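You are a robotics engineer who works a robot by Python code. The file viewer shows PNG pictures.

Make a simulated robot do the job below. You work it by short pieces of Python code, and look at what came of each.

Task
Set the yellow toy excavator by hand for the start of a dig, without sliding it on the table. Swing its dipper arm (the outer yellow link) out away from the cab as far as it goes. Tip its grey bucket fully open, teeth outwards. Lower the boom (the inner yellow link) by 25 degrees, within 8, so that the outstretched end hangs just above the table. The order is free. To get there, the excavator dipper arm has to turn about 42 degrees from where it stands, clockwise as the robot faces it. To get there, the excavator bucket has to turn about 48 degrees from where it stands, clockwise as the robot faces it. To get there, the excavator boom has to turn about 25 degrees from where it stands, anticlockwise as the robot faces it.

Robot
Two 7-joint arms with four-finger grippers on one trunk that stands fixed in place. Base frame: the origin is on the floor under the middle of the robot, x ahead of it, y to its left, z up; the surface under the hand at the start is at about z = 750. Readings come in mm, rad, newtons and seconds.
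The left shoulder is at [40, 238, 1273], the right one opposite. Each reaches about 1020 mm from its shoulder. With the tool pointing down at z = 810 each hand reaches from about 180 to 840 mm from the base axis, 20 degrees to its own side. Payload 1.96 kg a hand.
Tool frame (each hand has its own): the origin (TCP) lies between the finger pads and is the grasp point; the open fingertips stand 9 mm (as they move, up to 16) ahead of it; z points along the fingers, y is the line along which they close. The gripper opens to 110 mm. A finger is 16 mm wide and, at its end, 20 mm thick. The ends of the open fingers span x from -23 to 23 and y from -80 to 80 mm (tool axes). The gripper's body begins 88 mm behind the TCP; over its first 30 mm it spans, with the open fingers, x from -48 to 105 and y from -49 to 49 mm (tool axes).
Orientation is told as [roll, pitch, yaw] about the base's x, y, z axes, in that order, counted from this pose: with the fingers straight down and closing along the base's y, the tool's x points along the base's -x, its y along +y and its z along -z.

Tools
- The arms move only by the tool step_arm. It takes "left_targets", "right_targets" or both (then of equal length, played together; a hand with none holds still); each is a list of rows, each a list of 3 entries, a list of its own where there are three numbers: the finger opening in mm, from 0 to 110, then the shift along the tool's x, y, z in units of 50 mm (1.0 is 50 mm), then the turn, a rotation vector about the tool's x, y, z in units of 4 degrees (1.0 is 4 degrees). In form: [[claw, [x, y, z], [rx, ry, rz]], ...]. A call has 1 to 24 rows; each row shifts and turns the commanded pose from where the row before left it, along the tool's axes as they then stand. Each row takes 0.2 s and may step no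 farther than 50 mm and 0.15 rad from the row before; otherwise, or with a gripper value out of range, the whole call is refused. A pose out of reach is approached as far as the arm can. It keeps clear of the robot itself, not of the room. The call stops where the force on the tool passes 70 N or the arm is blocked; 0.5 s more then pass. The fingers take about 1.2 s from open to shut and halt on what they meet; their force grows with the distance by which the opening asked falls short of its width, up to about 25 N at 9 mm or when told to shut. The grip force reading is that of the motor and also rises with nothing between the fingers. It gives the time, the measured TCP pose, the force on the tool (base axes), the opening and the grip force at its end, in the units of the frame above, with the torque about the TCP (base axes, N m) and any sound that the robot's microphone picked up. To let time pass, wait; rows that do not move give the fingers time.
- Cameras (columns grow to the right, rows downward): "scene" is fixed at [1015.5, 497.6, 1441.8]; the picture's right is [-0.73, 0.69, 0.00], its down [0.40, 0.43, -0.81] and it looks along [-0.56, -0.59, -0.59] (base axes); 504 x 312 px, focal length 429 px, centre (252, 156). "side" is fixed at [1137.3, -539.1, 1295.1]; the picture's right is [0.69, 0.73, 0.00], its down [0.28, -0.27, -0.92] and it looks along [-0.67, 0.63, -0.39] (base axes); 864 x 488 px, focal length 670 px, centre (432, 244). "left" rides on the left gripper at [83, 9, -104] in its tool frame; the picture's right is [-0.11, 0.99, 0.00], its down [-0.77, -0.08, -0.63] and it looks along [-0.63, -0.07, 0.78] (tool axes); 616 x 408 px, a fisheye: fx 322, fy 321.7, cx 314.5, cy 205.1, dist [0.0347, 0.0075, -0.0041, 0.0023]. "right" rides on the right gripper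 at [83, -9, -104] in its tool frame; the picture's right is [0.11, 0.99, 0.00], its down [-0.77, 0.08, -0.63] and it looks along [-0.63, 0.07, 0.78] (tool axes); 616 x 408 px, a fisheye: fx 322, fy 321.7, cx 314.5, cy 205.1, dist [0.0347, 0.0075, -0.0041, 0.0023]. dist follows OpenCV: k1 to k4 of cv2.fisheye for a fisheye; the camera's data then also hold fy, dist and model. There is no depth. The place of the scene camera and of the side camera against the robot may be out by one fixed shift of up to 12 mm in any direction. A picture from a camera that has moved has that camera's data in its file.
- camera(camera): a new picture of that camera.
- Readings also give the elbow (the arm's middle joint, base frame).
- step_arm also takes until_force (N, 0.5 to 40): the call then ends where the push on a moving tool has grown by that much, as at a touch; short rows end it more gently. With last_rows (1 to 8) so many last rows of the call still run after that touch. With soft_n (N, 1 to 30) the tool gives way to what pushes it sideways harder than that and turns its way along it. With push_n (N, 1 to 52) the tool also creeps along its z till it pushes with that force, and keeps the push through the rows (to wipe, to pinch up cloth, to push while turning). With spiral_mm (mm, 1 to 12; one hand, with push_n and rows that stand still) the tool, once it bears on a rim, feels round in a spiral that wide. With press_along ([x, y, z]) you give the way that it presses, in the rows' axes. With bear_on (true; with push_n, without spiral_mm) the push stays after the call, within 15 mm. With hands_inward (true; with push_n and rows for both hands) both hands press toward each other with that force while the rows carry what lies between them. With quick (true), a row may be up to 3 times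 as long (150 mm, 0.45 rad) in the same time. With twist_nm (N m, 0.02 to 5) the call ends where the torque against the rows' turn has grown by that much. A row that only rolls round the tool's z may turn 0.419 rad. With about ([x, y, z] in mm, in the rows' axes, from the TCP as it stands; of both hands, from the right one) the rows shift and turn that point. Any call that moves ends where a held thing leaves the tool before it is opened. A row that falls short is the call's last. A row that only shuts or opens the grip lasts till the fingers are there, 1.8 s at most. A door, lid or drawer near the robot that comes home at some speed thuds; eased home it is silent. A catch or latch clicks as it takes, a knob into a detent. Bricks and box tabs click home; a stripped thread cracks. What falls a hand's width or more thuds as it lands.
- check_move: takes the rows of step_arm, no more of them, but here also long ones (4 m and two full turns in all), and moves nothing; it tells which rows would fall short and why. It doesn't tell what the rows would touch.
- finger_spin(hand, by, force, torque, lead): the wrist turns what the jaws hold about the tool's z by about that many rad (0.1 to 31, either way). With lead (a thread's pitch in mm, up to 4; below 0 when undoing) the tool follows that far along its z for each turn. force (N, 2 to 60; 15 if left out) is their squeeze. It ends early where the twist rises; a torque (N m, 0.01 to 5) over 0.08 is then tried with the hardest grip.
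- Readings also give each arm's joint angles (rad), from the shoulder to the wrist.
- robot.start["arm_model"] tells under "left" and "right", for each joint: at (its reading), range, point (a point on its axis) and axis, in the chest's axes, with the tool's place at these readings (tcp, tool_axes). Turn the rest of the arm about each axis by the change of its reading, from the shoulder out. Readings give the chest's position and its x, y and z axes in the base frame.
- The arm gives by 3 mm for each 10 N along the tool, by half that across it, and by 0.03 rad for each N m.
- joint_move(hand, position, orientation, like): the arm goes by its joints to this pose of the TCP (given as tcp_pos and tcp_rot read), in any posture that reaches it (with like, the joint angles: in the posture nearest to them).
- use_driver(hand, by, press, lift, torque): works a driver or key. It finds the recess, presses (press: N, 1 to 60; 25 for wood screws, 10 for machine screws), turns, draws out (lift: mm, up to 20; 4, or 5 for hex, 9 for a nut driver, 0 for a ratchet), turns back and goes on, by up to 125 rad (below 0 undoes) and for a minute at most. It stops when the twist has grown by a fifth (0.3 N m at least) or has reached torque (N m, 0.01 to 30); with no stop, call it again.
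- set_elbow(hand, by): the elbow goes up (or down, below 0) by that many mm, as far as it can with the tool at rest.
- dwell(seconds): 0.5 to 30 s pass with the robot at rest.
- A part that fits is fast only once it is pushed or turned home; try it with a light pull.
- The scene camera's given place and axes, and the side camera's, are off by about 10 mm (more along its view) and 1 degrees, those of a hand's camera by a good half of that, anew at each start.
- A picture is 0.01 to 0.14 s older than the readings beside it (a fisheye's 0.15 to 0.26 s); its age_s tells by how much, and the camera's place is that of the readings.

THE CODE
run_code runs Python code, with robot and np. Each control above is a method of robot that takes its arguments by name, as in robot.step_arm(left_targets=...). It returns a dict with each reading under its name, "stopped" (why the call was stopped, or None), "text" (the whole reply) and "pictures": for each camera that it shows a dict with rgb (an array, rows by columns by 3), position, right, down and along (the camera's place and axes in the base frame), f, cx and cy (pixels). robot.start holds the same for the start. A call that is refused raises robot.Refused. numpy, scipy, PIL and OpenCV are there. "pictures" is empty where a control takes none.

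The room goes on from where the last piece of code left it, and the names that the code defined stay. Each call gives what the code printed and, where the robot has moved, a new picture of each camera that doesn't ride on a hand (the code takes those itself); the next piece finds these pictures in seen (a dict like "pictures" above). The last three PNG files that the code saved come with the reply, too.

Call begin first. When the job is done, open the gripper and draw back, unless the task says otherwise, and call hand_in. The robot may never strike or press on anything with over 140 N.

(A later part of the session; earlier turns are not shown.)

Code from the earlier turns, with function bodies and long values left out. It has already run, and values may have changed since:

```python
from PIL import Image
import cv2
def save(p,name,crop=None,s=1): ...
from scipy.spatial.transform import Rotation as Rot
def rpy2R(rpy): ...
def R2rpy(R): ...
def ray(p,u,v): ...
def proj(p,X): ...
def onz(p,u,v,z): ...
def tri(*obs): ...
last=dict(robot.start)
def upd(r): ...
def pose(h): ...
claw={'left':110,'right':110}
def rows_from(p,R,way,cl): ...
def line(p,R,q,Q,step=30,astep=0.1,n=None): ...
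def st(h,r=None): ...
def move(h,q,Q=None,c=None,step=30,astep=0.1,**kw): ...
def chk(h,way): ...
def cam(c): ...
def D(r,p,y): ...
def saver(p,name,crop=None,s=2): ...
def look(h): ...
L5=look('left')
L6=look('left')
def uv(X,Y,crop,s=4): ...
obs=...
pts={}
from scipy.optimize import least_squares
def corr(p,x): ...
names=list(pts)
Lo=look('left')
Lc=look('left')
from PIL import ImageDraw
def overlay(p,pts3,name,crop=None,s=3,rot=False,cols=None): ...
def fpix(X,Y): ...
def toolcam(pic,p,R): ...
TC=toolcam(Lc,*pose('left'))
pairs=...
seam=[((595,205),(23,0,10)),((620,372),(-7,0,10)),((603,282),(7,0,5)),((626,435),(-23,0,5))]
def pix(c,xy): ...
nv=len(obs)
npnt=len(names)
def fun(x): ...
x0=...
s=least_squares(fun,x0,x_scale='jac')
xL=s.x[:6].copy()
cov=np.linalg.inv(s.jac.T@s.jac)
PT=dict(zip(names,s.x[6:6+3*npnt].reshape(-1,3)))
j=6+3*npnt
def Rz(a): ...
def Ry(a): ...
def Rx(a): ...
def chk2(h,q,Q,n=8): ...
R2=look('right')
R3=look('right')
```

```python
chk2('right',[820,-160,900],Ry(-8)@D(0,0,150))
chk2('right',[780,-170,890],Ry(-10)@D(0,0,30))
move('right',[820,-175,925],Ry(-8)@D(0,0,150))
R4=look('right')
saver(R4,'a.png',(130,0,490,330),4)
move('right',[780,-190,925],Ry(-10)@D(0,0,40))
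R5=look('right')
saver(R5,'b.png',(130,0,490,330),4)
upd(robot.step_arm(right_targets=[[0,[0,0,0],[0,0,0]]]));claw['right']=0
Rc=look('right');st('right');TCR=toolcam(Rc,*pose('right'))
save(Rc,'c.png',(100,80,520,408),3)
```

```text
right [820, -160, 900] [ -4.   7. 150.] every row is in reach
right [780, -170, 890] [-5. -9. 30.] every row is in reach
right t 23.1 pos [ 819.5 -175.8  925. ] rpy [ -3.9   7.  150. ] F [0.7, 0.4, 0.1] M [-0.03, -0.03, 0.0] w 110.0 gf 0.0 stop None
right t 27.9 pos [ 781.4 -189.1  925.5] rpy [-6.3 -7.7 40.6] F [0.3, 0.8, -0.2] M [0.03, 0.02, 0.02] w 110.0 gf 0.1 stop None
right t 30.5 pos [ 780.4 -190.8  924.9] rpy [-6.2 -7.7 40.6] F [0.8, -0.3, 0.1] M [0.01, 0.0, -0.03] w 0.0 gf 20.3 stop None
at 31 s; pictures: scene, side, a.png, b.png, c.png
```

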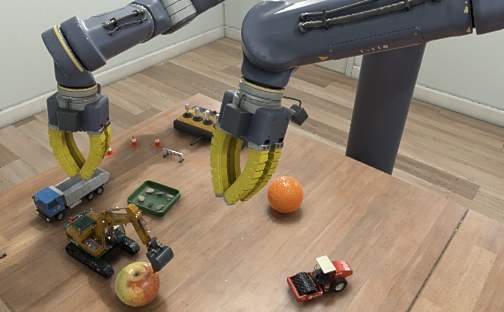

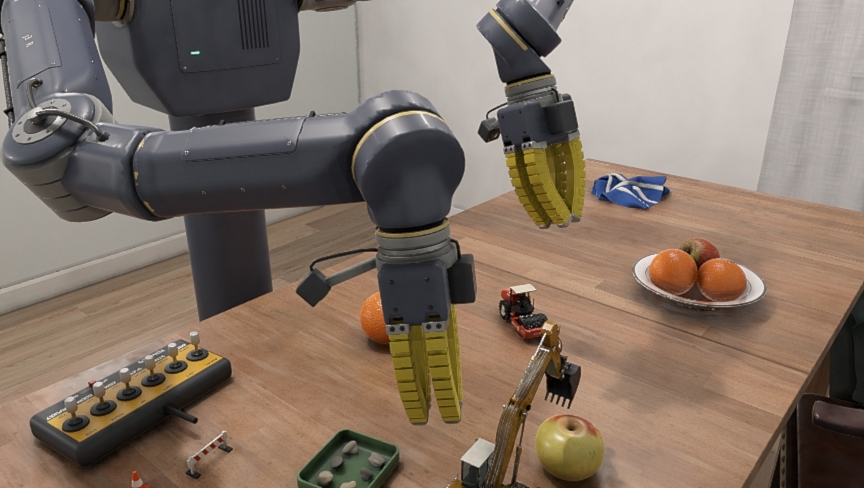

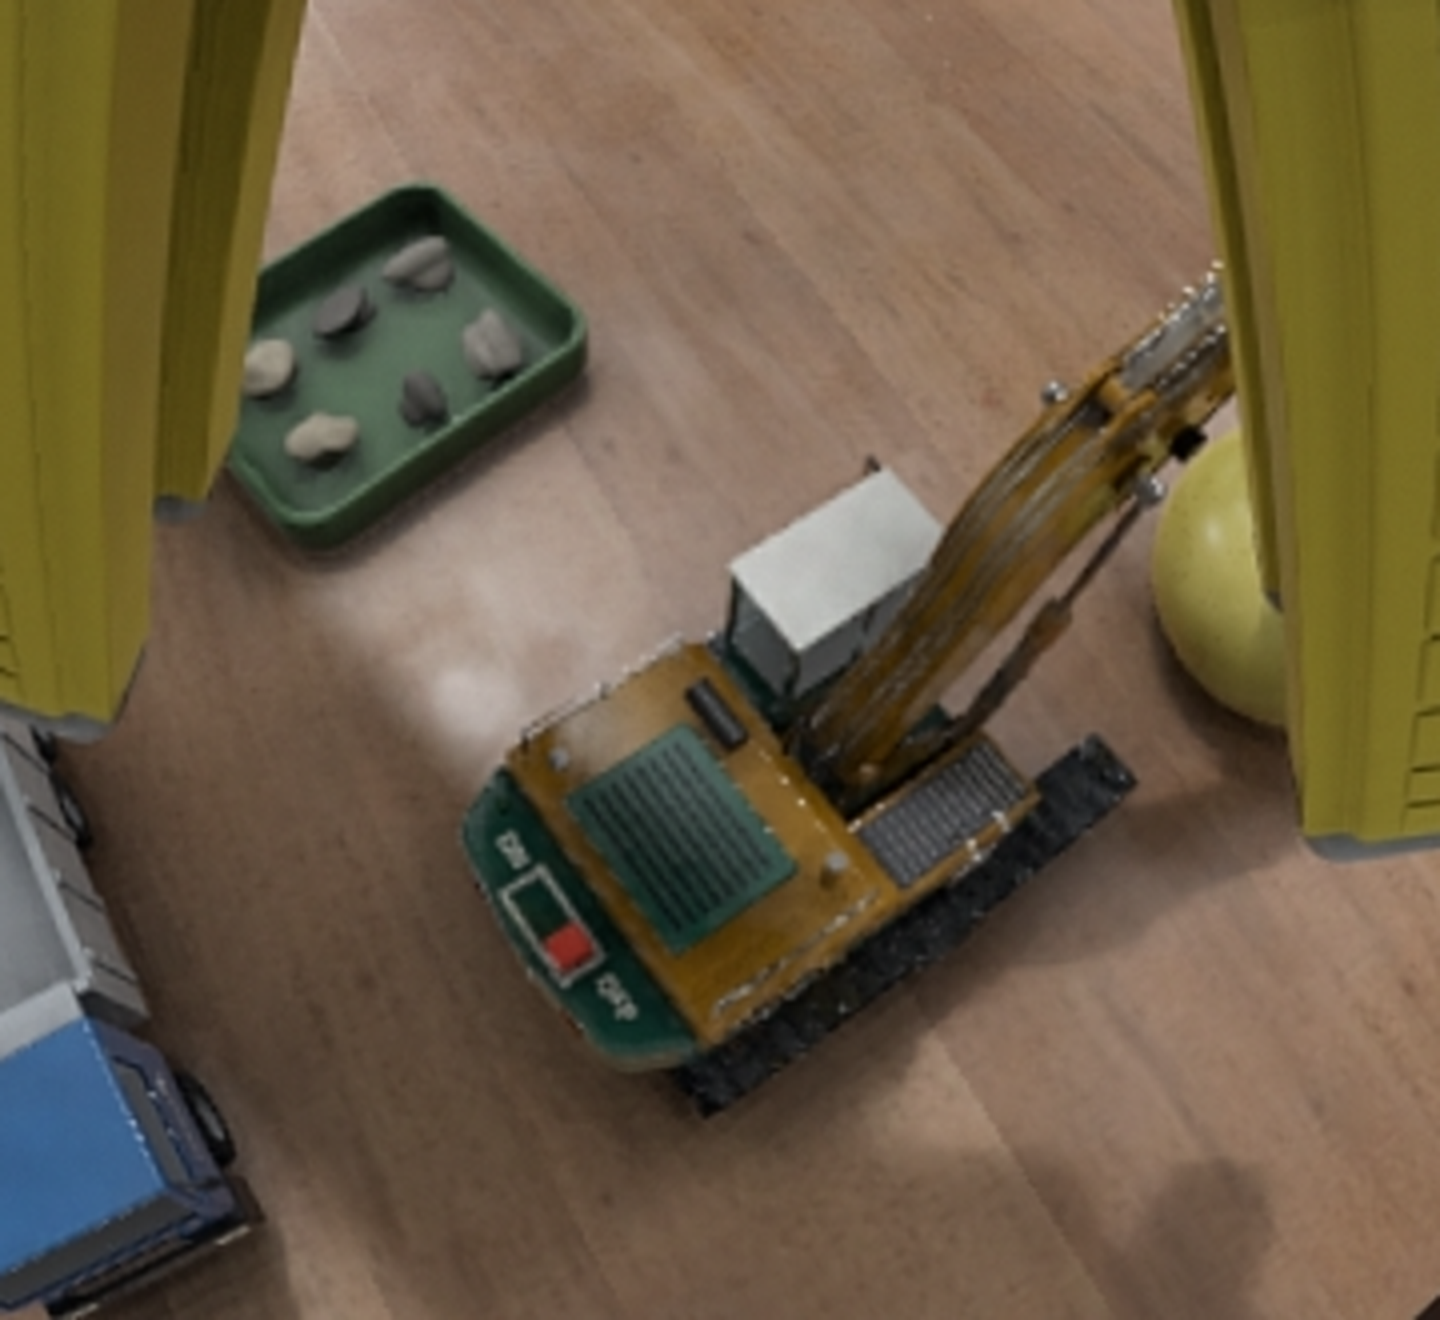

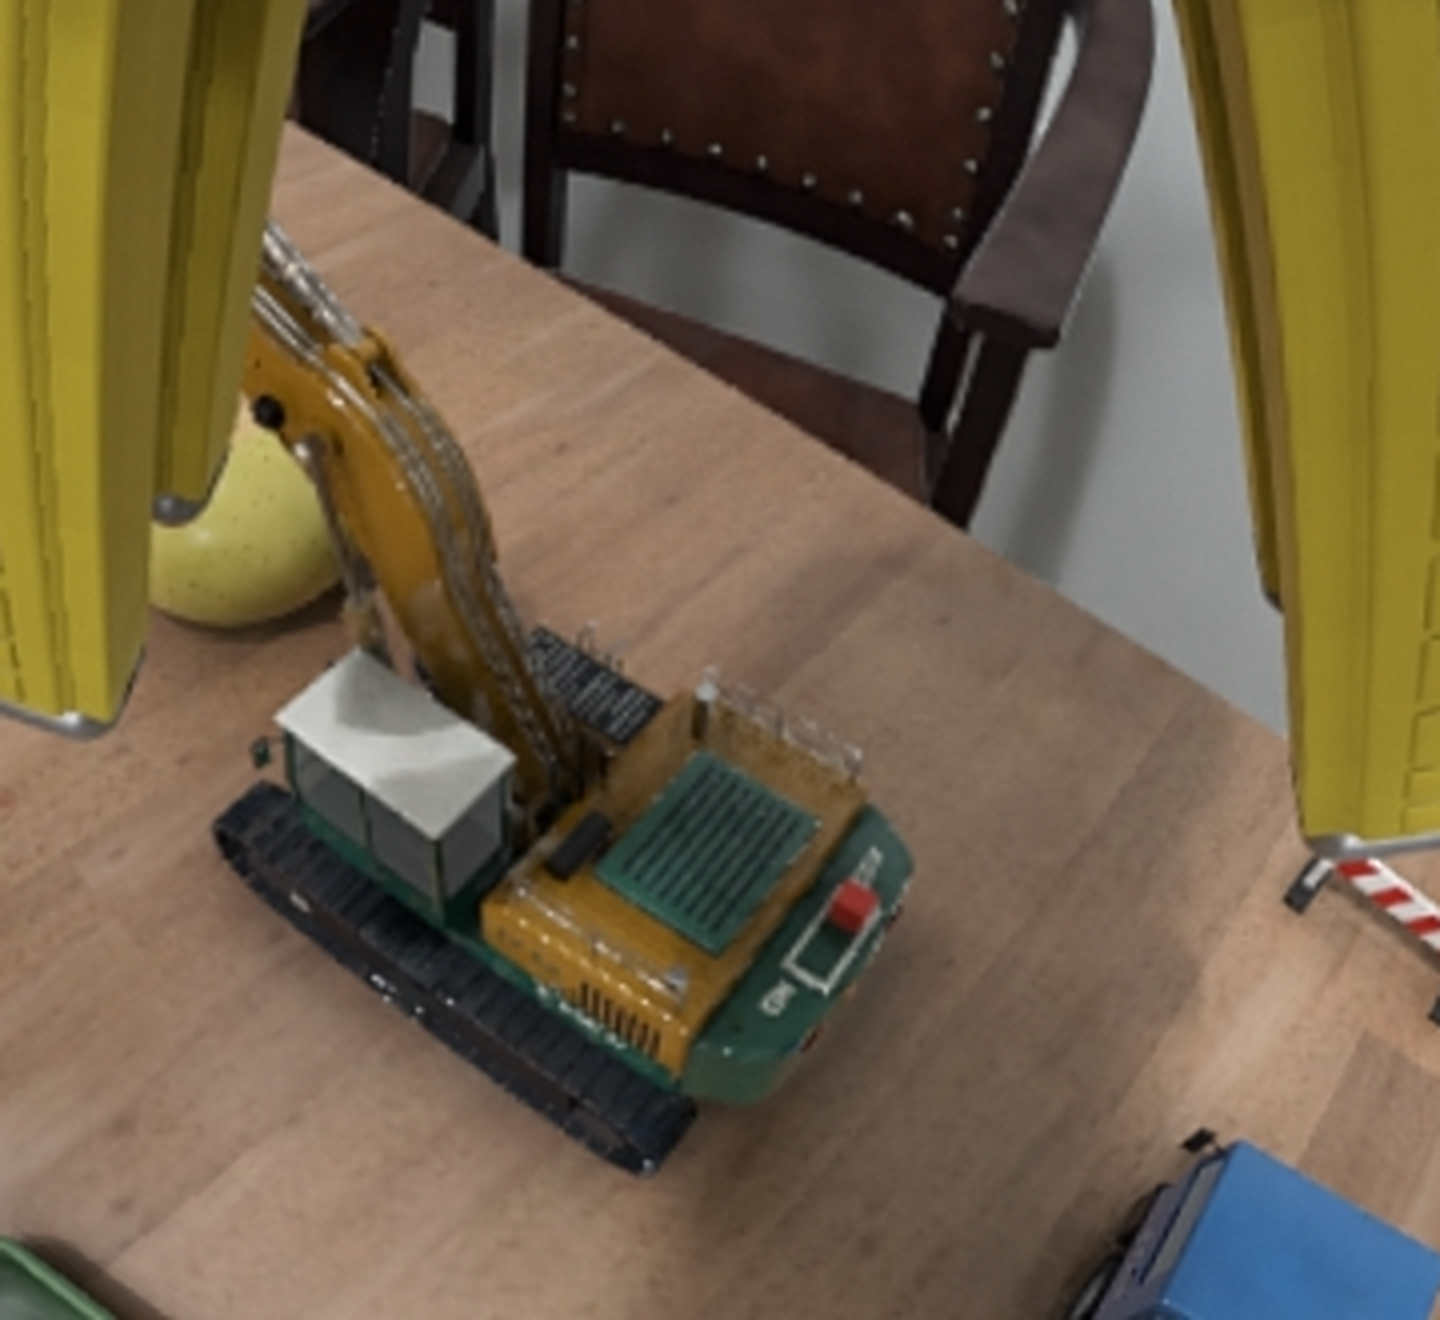

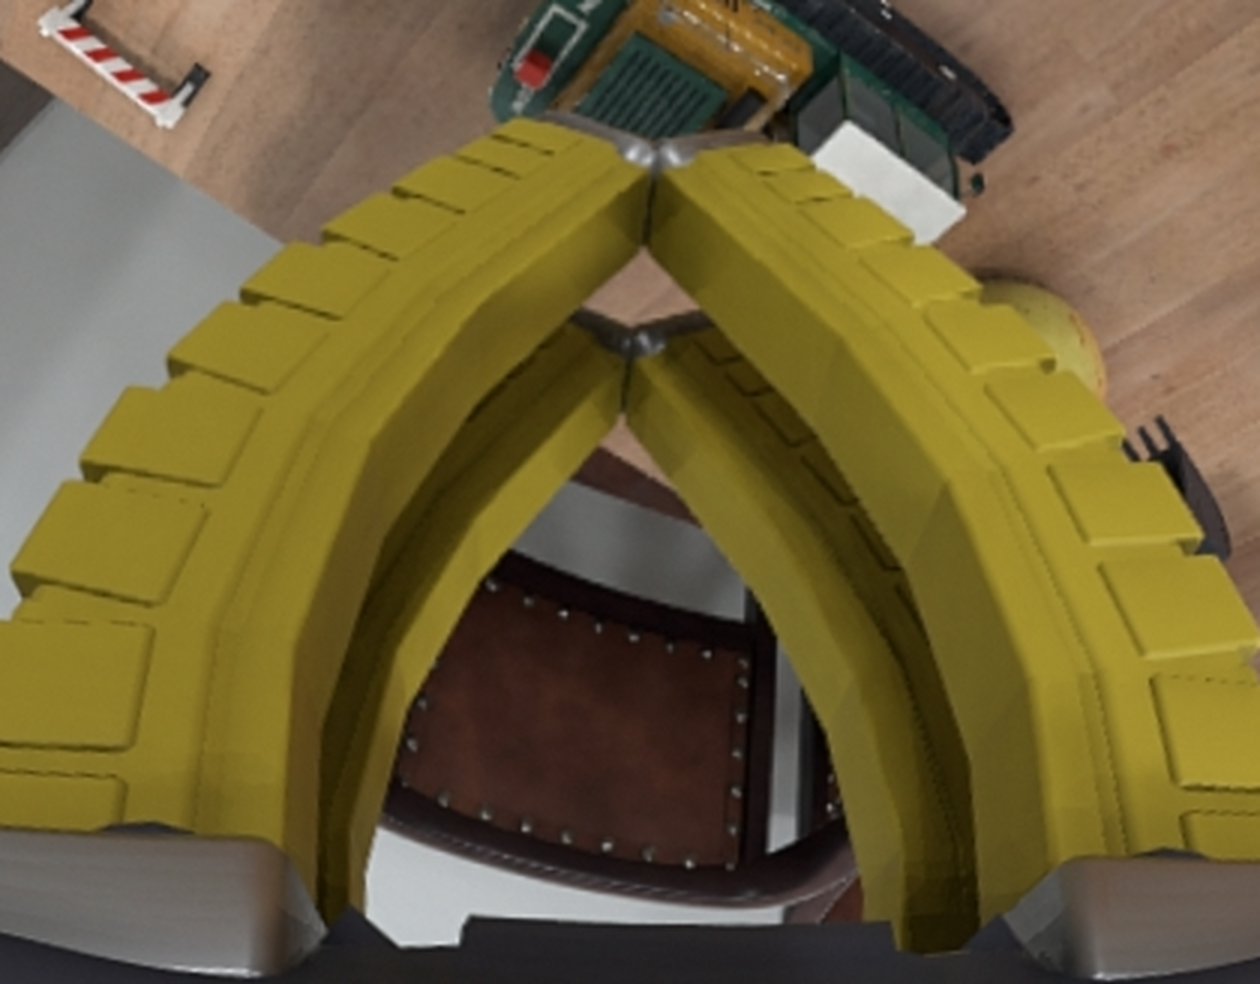

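```python
obs['L7'][2].update(cFF=(1054,708),cRF=(1205,694),cRN=(1228,765),gFF=(1238,632),gRF=(1318,626))
obs['L4'][2].update(cFF=(798,618),cRF=(960,587),cRN=(1030,610))
c3=(130,0,490,330)
obs['R2']=(R2,(160,0,460,300),dict(cab=(505,535),cFF=(580,545),cRN=(487,657),cRF=(571,670),gFN=(534,753),gFF=(657,768),gRN=(521,847),gRF=(649,863),bea=(602,906),C=(613,446),C2=(699,458),T=(607,273),app=(718,353),blk=(630,405)))
d=dict(cab=(475,620),cFF=(566,635),cRN=(446,754),cRF=(544,770),gFN=(502,876),gFF=(657,900),gRN=(482,991),gRF=(646,1016),bea=(583,1070),C=(604,484),C2=(704,501),T=(604,388),app=(728,473),blk=(620,446))
obs['R3']=(R3,(130,30,490,408),{k:tuple(np.array(v)*4/3.5) for k,v in d.items()})
obs['R4']=(R4,c3,dict(cab=(888,467),cRN=(729,567),cRF=(798,649),gFN=(683,722),gFF=(798,868),gRN=(564,798),gRF=(678,955),bea=(568,947),C=(1053,392),C2=(1150,491)))
obs['R5']=(R5,c3,dict(cab=(275,718),cFF=(360,648),cRN=(436,840),cRF=(517,760),gFN=(595,872),gFF=(702,749),gRN=(718,954),gRF=(822,822),bea=(853,905),C=(303,452),blk=(267,412),lab=(300,902)))
obs['Rc']=(Rc,'f',dict(cab=(966,211),cRN=(848,120),bea=(532,69),gRN=(638,31),gFN=(728,94)))
names=sorted({k for p,c,d in obs.values() for k in d});npnt=len(names);nv=len(obs)
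init={k:tri(*[(p,*pix(c,d[k])) for p,c,d in obs.values() if k in d])[0] for k in names}
pairs=[({'L':((218,832),(876,830)),'R':((280,845),(1063,862))},(23,24,-82)),({'L':((143,673),(1003,648)),'R':((152,625),(1153,676))},(23,36,-68)),({'L':((137,768),(1008,752)),'R':((132,748),(1178,785))},(23,36,-76)),({'L':((497,180),(697,160)),'R':((540,110),(760,133))},(23,15,16))]
seam=[({'L':(595,205),'R':(654,160)},(23,0,8)),({'L':(620,372),'R':(632,345)},(-7,0,8)),({'L':(603,282),'R':(646,245)},(7,0,8)),({'L':(626,435),'R':(623,413)},(-23,0,8))]
def fun(x):
    cx={'L':x[:6],'R':x[6:12]}
    res=[];X=dict(zip(names,x[12:12+3*npnt].reshape(-1,3)));j=12+3*npnt
    V=x[j:j+6*nv].reshape(-1,6);j+=6*nv
    for (n,(p,c,d)),v in zip(obs.items(),V):
        q=corr(p,cx[n[0]]+v)
        for k,xy in d.items(): res+=list((proj(q,X[k])-pix(c,xy))/0.5)
        res+=list(v[:3]/0.5)+list(v[3:]/0.002)
    q={'L':corr(TC,x[:6]),'R':corr(TCR,x[6:12])}
    for o,g in pairs:
        Y=x[j:j+3];j+=3
        for h,(a,b) in o.items(): res+=list((proj(q[h],Y*[1,-1,1])-fpix(*a))/2.0)+list((proj(q[h],Y)-fpix(*b))/2.0)
        res+=[(Y[0]-g[0])/1.5]
    for o,g in seam:
        z=x[j];j+=1
        for h,a in o.items(): res+=list((proj(q[h],[g[0],0,z])-fpix(*a))/[1.0,2.0])
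        res+=[(z-g[2])/3]
    return np.r_[res,x[:3]/4,x[3:6]/0.008,x[6:9]/4,x[9:12]/0.008]
x0=np.r_[xL,np.zeros(6),np.concatenate([init[k] for k in names]),np.zeros(6*nv),np.concatenate([g for o,g in pairs]),[g[2] for a,g in seam]]
s=least_squares(fun,x0,x_scale='jac',loss='soft_l1',f_scale=2,max_nfev=25)
xL=s.x[:6].copy();xR=s.x[6:12].copy();print(xL[:3],np.degrees(xL[3:6]),xR[:3],np.degrees(xR[3:6]),np.std(s.fun),np.abs(s.fun).max())
PT=dict(zip(names,s.x[12:12+3*npnt].reshape(-1,3)))
for k in names: print(k,PT[k].round(1))
j=12+3*npnt;print(s.x[j:j+6*nv].reshape(-1,6)*[1,1,1,57,57,57]);print(s.x[j+6*nv:])
```

```text
[ 6.47   1.956 -7.453] [-0.118 -0.28  -0.61 ] [-0.482  4.741  4.196] [-0.603  0.665  0.259] 0.9290607971867503 8.611653739410258
A [777.4 -27.6 931. ]
B [775.4 -21.8 908.5]
C [785.1 -93.3 869. ]
C2 [808.3 -88.2 868.6]
Cb [772.9  -7.1 922.6]
E [764.8  15.5 877.1]
F [767.8   5.2 866.3]
G [764.   19.6 862.4]
H [767.    8.9 856.9]
T [758.4  17.8 808.6]
app [806.4   1.3 804.7]
bea [ 826.4 -199.2  811.7]
blk [785.3 -79.6 868.6]
cFF [ 785.9 -102.4  824.7]
cRF [ 794.6 -141.1  824.4]
cRN [ 772.8 -145.6  823.5]
cab [ 764.1 -106.6  823.9]
gFF [ 828.8 -156.   813. ]
gFN [ 794.6 -163.6  812.4]
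gRF [ 835.1 -182.2  811.1]
gRN [ 800.3 -190.   811.2]
lab [ 758.8 -108.5  761.9]
[[-0.256 -0.183  0.021  0.083 -0.065  0.022]
 [ 0.184  0.014  0.033 -0.061  0.073 -0.05 ]
 [-0.163 -0.381  0.118  0.089 -0.027  0.086]
 [-0.359 -0.324 -0.315  0.089 -0.195  0.004]
 [-0.007  0.298 -0.518 -0.034 -0.052  0.024]
 [ 0.187  0.229  0.222 -0.083  0.062 -0.033]
 [-0.102  0.072  0.143 -0.036  0.033 -0.098]
 [ 0.265 -0.001 -0.223  0.061  0.075  0.049]
 [ 0.484  0.133 -0.232 -0.048  0.069 -0.007]
 [-0.449 -0.171  0.284  0.029 -0.075 -0.035]
 [ 0.136  0.425  0.332 -0.077  0.028  0.066]
 [-0.233  0.333  0.157 -0.085 -0.023 -0.049]]
[ 22.782  23.891 -83.687  22.971  35.993 -69.63   22.553  34.462 -78.7    22.711  14.924  15.834   4.704   5.165   8.854   7.871]
at 31 s; pictures: none, as the robot has not moved
```

```python
ya=np.radians(12.5);Ud=np.array([-np.sin(ya),np.cos(ya),0]);Wd=np.array([np.cos(ya),np.sin(ya),0]);Zd=np.array([0,0,1.])
C0=(PT['C']+PT['C2'])/2*[1,1,0]
def W(u,w,z): return C0+u*Ud+w*Wd+z*Zd
def T(X): d=np.asarray(X)-C0;return np.array([d@Ud,d@Wd,d[2]])
for k in names: print(k,T(PT[k]).round(1))
def onw(p,u,v,w):
    o,d=ray(p,u,v);t=(w-(o-C0)@Wd)/(d@Wd);return T(o+t*d)
for w in(7,9,11):print('O',onw(corr(R4,xR),*pix(c3,(868,772)),w))
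def projN(p,X):
    d=X-p['position']; x,y,z=d@p['right'],d@p['down'],d@p['along']
    if p.get('model')=='fisheye':
        r=np.hypot(x,y); t=np.arctan2(r,z); k=p['dist']
        td=t*(1+k[0]*t**2+k[1]*t**4+k[2]*t**6+k[3]*t**8)
        return p['cx']+p['f']*td*x/r,p['cy']+p['fy']*td*y/r
    return p['cx']+p['f']*x/z,p['cy']+p['f']*y/z
def ortho(p,w,name,ur=(-60,170),zr=(750,950),s=6,marks=()):
    us=ur[1]-np.arange(int((ur[1]-ur[0])*s))/s;zs=zr[1]-np.arange(int((zr[1]-zr[0])*s))/s
    UU,ZZ=np.meshgrid(us,zs);X=C0+UU[...,None]*Ud+w*Wd+ZZ[...,None]*Zd
    a,b=projN(p,X);im=cv2.remap(p['rgb'],a.astype('f4'),b.astype('f4'),cv2.INTER_CUBIC)
    im=Image.fromarray((255*(im/255)**0.75).astype('u1'));d=ImageDraw.Draw(im,'RGBA')
    for u in range(int(np.ceil(ur[0]/20))*20,ur[1],20):
        x=(ur[1]-u)*s;d.line([x,0,x,im.height],fill=(0,0,255,60));d.text((x+2,2),str(u),fill='blue')
    for z in range(int(np.ceil(zr[0]/20))*20,zr[1],20):
        y=(zr[1]-z)*s;d.line([0,y,im.width,y],fill=(0,0,255,60));d.text((2,y+2),str(z),fill='blue')
    for u,z in marks:
        x=(ur[1]-u)*s;y=(zr[1]-z)*s;d.ellipse([x-3,y-3,x+3,y+3],fill='red')
    im.save(name)
ortho(corr(L5,xL),-15,'a.png',(70,170),(790,890),10)
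ortho(corr(L6,xL),-6,'b.png')
```

```text
A [ 65.8  -5.2 931. ]
B [ 72.   -5.9 908.5]
C [  0.  -11.9 869. ]
C2 [ -0.   11.9 868.6]
Cb [ 86.9  -5.1 922.6]
E [110.7  -8.2 877.1]
F [ 99.9  -7.5 866.3]
G [114.8  -8.1 862.4]
H [103.8  -7.4 856.9]
T [114.3 -13.9 808.6]
app [ 87.8  29.4 804.7]
bea [-112.3    5.5  811.7]
blk [ 13.4  -8.7 868.6]
cFF [ -9.  -13.  824.7]
cRF [-48.7 -12.9 824.4]
cRN [-48.4 -35.2 823.5]
cab [ -8.4 -35.2 823.9]
gFF [-70.6  17.2 813. ]
gFN [-70.7 -17.9 812.4]
gRF [-97.6  17.7 811.1]
gRN [-97.6 -18.  811.2]
lab [ -9.1 -40.9 761.9]
O [-43.891   7.    797.566]
O [-47.695   9.    808.058]
O [-51.498  11.    818.55 ]
at 31 s; pictures: a.png, b.png
```

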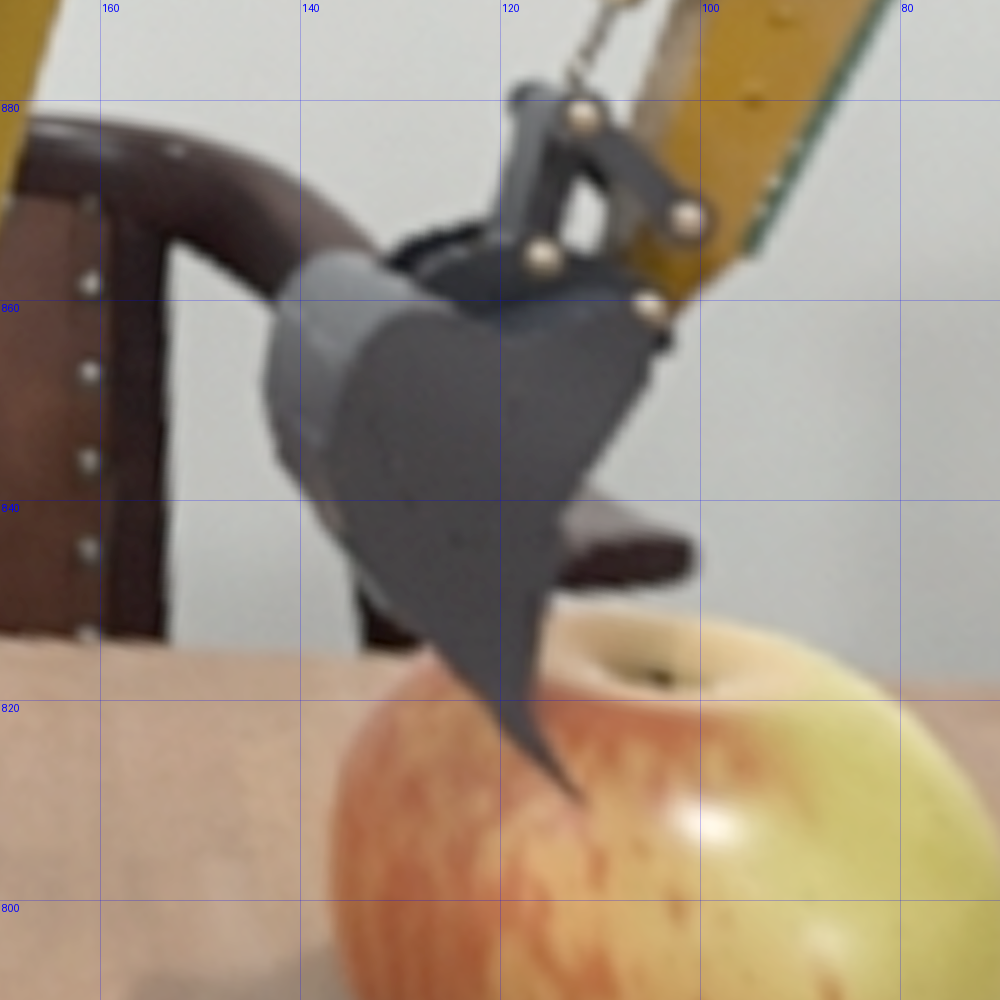

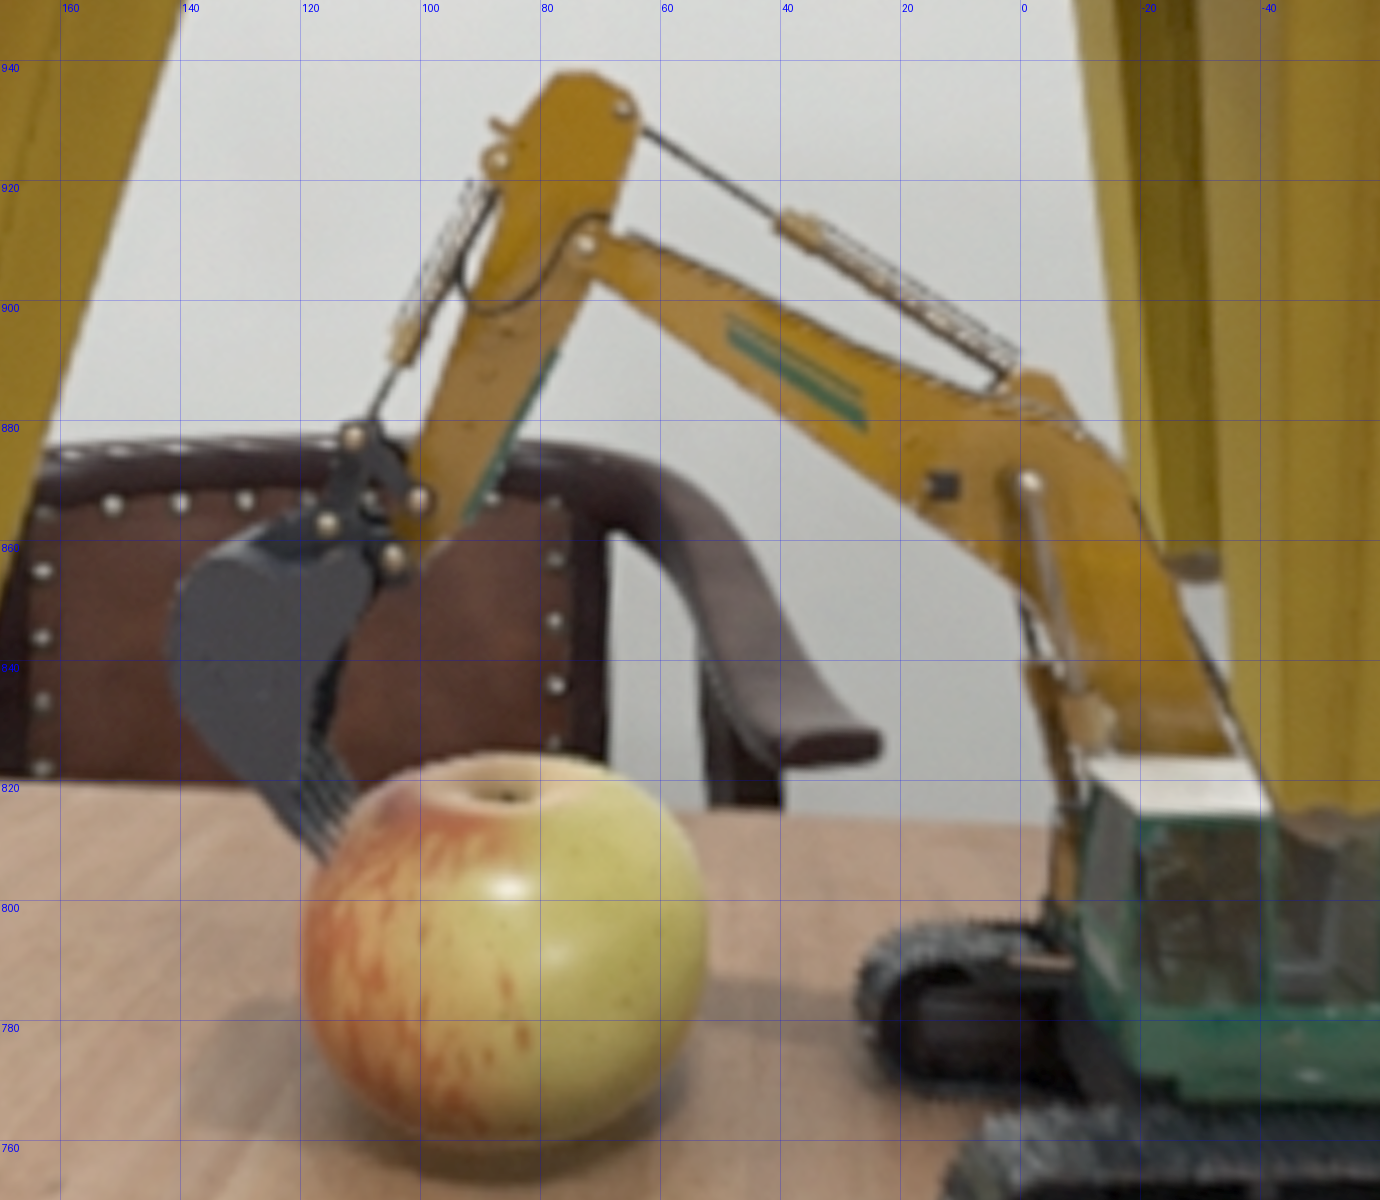

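```python
def cp(n): p=obs[n][0];return corr(p,xL if n[0]=='L' else xR)
def tr(**kw):
    o=[]
    for n,xy in kw.items():
        if n=='R3': xy=tuple(np.array(xy)*4/3.5)
        o.append((cp(n),*pix(obs[n][1],xy)))
    X,res=tri(*o);return T(X).round(1),res
print('exhaust top',tr(R4=(837,863),R5=(706,690),R3=(687,873)))
print('filter',tr(R4=(717,713),R5=(581,845),R3=(518,858),R2=(547,735)))
print('cap',tr(R4=(559,760),R5=(678,978),R3=(450,968)))
ortho(cp('L4'),-41,'a.png',(-130,40),(745,845),8)
def top(p,z,name,ur=(-130,40),wr=(-55,55),s=8):
    us=ur[1]-np.arange(int((ur[1]-ur[0])*s))/s;ws=wr[1]-np.arange(int((wr[1]-wr[0])*s))/s
    UU,WW=np.meshgrid(us,ws);X=C0+UU[...,None]*Ud+WW[...,None]*Wd+z*Zd
    a,b=projN(p,X);im=cv2.remap(p['rgb'],a.astype('f4'),b.astype('f4'),cv2.INTER_CUBIC)
    im=Image.fromarray((255*(im/255)**0.75).astype('u1'));d=ImageDraw.Draw(im,'RGBA')
    for u in range(int(np.ceil(ur[0]/20))*20,ur[1],20):
        x=(ur[1]-u)*s;d.line([x,0,x,im.height],fill=(0,0,255,60));d.text((x+2,2),str(u),fill='blue')
    for w in range(int(np.ceil(wr[0]/20))*20,wr[1],20):
        y=(wr[1]-w)*s;d.line([0,y,im.width,y],fill=(0,0,255,60));d.text((2,y+2),str(w),fill='blue')
    im.save(name)
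top(cp('R4'),811.5,'b.png')
def Ra(axis,deg): return Rot.from_rotvec(np.array(axis)*np.radians(deg)).as_matrix()
def LT(tilt): return Ra(Wd,-tilt)@D(0,0,102.5)
print(LT(70)[:,2],LT(70)[:,0])
```

```text
exhaust top (array([-67.8,  22.1, 822.9]), [0.4, 0.4, 0.5])
filter (array([-65.5, -15. , 813.4]), [0.9, 1.0, 0.9, 1.3])
cap (array([-94.6, -25.4, 810.7]), [0.4, 0.7, 1.0])
[ 0.203 -0.917 -0.342] [ 0.074 -0.334  0.94 ]
at 31 s; pictures: a.png, b.png
```

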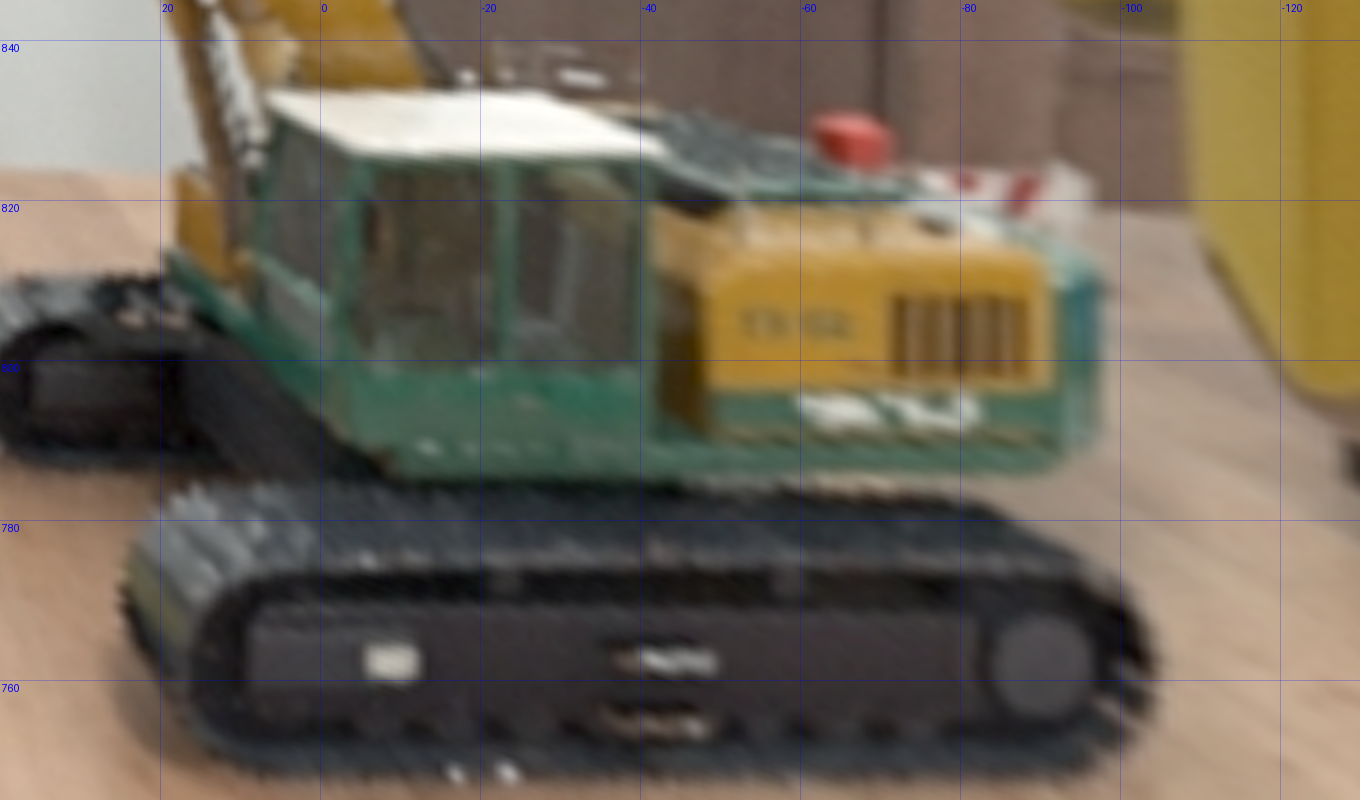

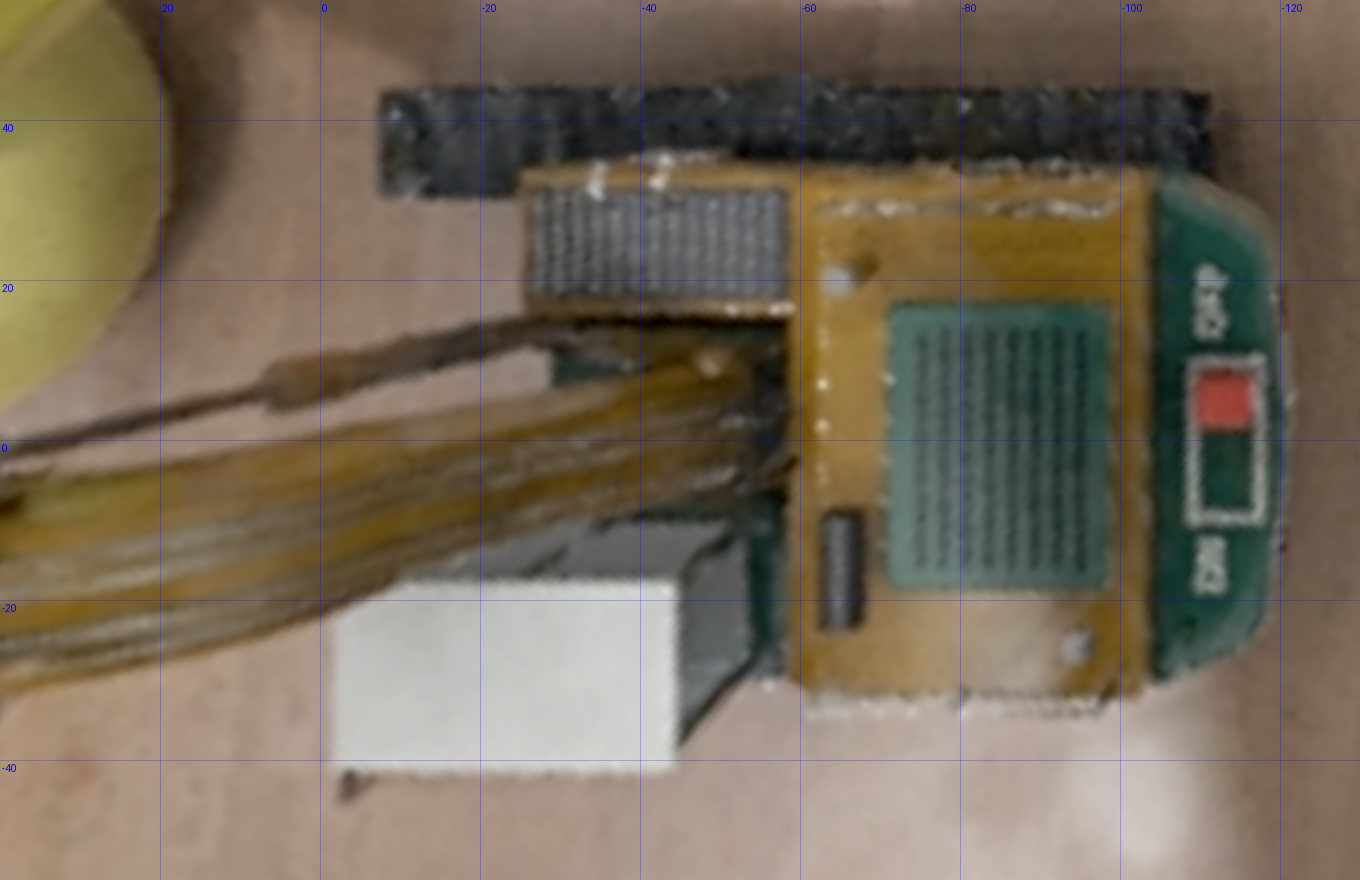

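```python
Hh=np.array([103.8,856.9]);Bb=np.array([72.0,908.7]);Oo=np.array([-43.,796.])
def rot2(p,c,deg):
    a=np.radians(deg);d=p-c;return c+np.array([np.cos(a)*d[0]-np.sin(a)*d[1],np.sin(a)*d[0]+np.cos(a)*d[1]])
TILT=68
zdir=np.array([-np.sin(np.radians(TILT)),-np.cos(np.radians(TILT))])
K=np.array([122.5,843.]);TCP0=K-7*zdir
def bpt(p,b,d,k): return rot2(rot2(rot2(np.array(p,float),Hh,k),Bb,d),Oo,b)
def gpose(b,d,k,w=0):
    p=bpt(TCP0,b,d,k);return W(p[0],w,p[1]),LT(TILT-(b+d+k))
for j in[(0,0,0),(0,0,48),(0,42,48),(-25,42,48),(-33,42,48)]:
    print(j,'tcp',bpt(TCP0,*j),'tooth',bpt([114,808.6],*j),'H',bpt(Hh,j[0],j[1],0),'B',rot2(Bb,Oo,j[0]))
q0,Q0=gpose(0,0,0);pre=q0-60*Q0[:,2]
p,R=pose('left')
way=line(p,R,np.array([720,140,980.]),LT(45),n=5)+line(np.array([720,140,980.]),LT(45),pre,Q0,n=3)+[gpose(*j) for j in[(0,0,0),(0,0,25),(0,0,52),(0,22,52),(0,45,52),(-12,45,52),(-28,45,52)]]
chk('left',way)
RH=Ra(Ud,-9)@D(0,0,12.5);print(RH[:,2])
chk2('right',W(-81,-6,824),RH)
chk2('right',W(-81,-6,824),Ra(Ud,-6)@D(0,0,12.5))
```

```text
(0, 0, 0) tcp [128.99  845.622] tooth [114.  808.6] H [103.8 856.9] B [ 72.  908.7]
(0, 0, 48) tcp [129.037 868.074] tooth [146.519 832.161] H [103.8 856.9] B [ 72.  908.7]
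(0, 42, 48) tcp [141.571 916.674] tooth [178.593 901.683] H [130.293 891.483] B [ 72.  908.7]
(-25, 42, 48) tcp [175.277 827.365] tooth [202.495 798.132] H [154.41  809.301] B [108.854 849.54 ]
(-33, 42, 48) tcp [177.518 796.681] tooth [200.403 763.945] H [154.34  781.697] B [114.828 827.885]
left hand would fall short: row 13, 14 (row 13: the arm is stretched; short by 19.0 mm and 0.297 rad; another posture of the arm reaches the last pose)
[ 0.153  0.034 -0.988]
right [ 808.395 -171.149  824.   ] [-0. -9. 13.] every row is in reach
right [ 808.395 -171.149  824.   ] [-0. -6. 12.] every row is in reach
at 31 s; pictures: scene, side
```

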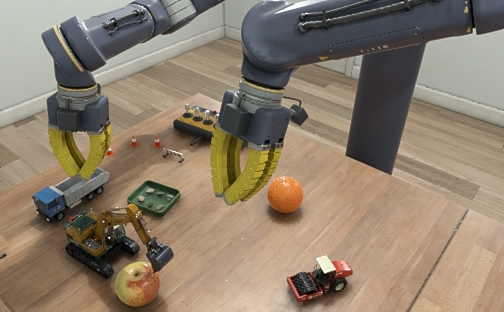

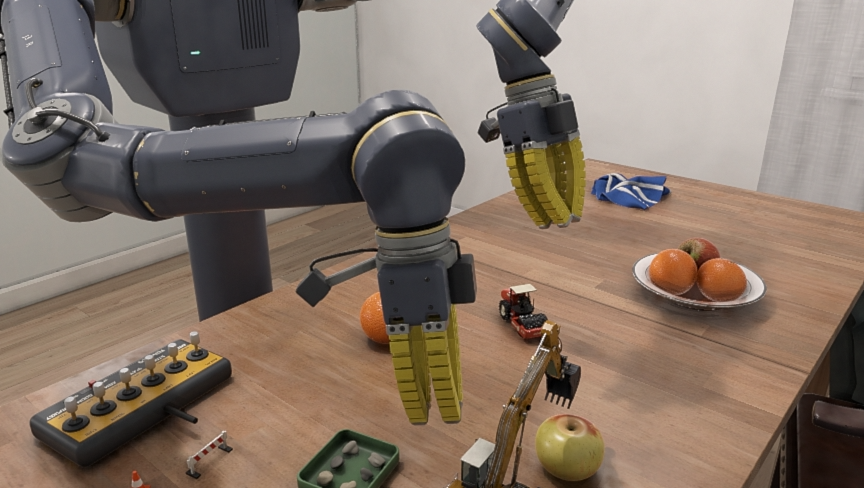

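```python
RH=Ra(Ud,-7)@D(0,0,12.5)
move('right',W(-82,-7,900),RH,step=20)
move('right',W(-82,-7,850),RH,step=15)
R6=look('right');st('right')
move('left',[720,140,980.],LT(45),c=60)
move('left',pre,Q0,step=20)
L8=look('left');st('left');print(last['left_joint angles'],last['left_elbow'])
save(R6,'a.png',(100,0,520,300),3)
q=corr(L8,xL)
overlay(L8,[(q,W(u,w,z),'red') for u,z in[(138,845),(129,859),(129,827),(114,808.6)] for w in(-15,0,15)]+[(q,W(u,0,z),'blue') for u,z in[(74,938),(111,879),(87,923)]],'b.png',(130,30,490,408),3,rot=True)
```

```text
right t 32.1 pos [ 807.3 -172.   899.8] rpy [ 0.2 -6.9 12.6] F [0.1, -0.9, -0.5] M [-0.02, 0.04, 0.0] w 0.0 gf 20.3 stop None
right t 33.4 pos [ 807.9 -172.4  851. ] rpy [ 0.1 -6.9 12.8] F [0.4, -0.4, -0.6] M [-0.01, -0.03, 0.02] w 0.0 gf 20.6 stop None
right t 33.9 pos [ 807.8 -172.9  850.9] rpy [ 0.2 -7.  12.8] F [-0.3, 0.0, 0.3] M [0.03, 0.03, 0.01] w 0.0 gf 20.4 stop None
left t 38.5 pos [721.4 137.9 979.4] rpy [  0.3  44.9 102.8] F [0.4, 0.8, -0.4] M [0.02, 0.01, 0.0] w 61.5 gf 3.0 stop None
left t 40.5 pos [754.9  90.1 868.5] rpy [ -0.7  68.1 101.9] F [-0.4, 0.2, 0.4] M [0.0, 0.01, 0.01] w 61.5 gf 2.4 stop None
left t 41.0 pos [754.8  89.9 868.6] rpy [ -0.6  68.1 101.9] F [-0.4, -0.4, -0.3] M [-0.01, -0.01, 0.0] w 61.5 gf 2.8 stop None
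[0.967, 0.419, -1.129, 0.855, -1.124, 1.096, -1.887] [390.0, 391.2, 1047.9]
at 41 s; pictures: scene, side, a.png, b.png
```

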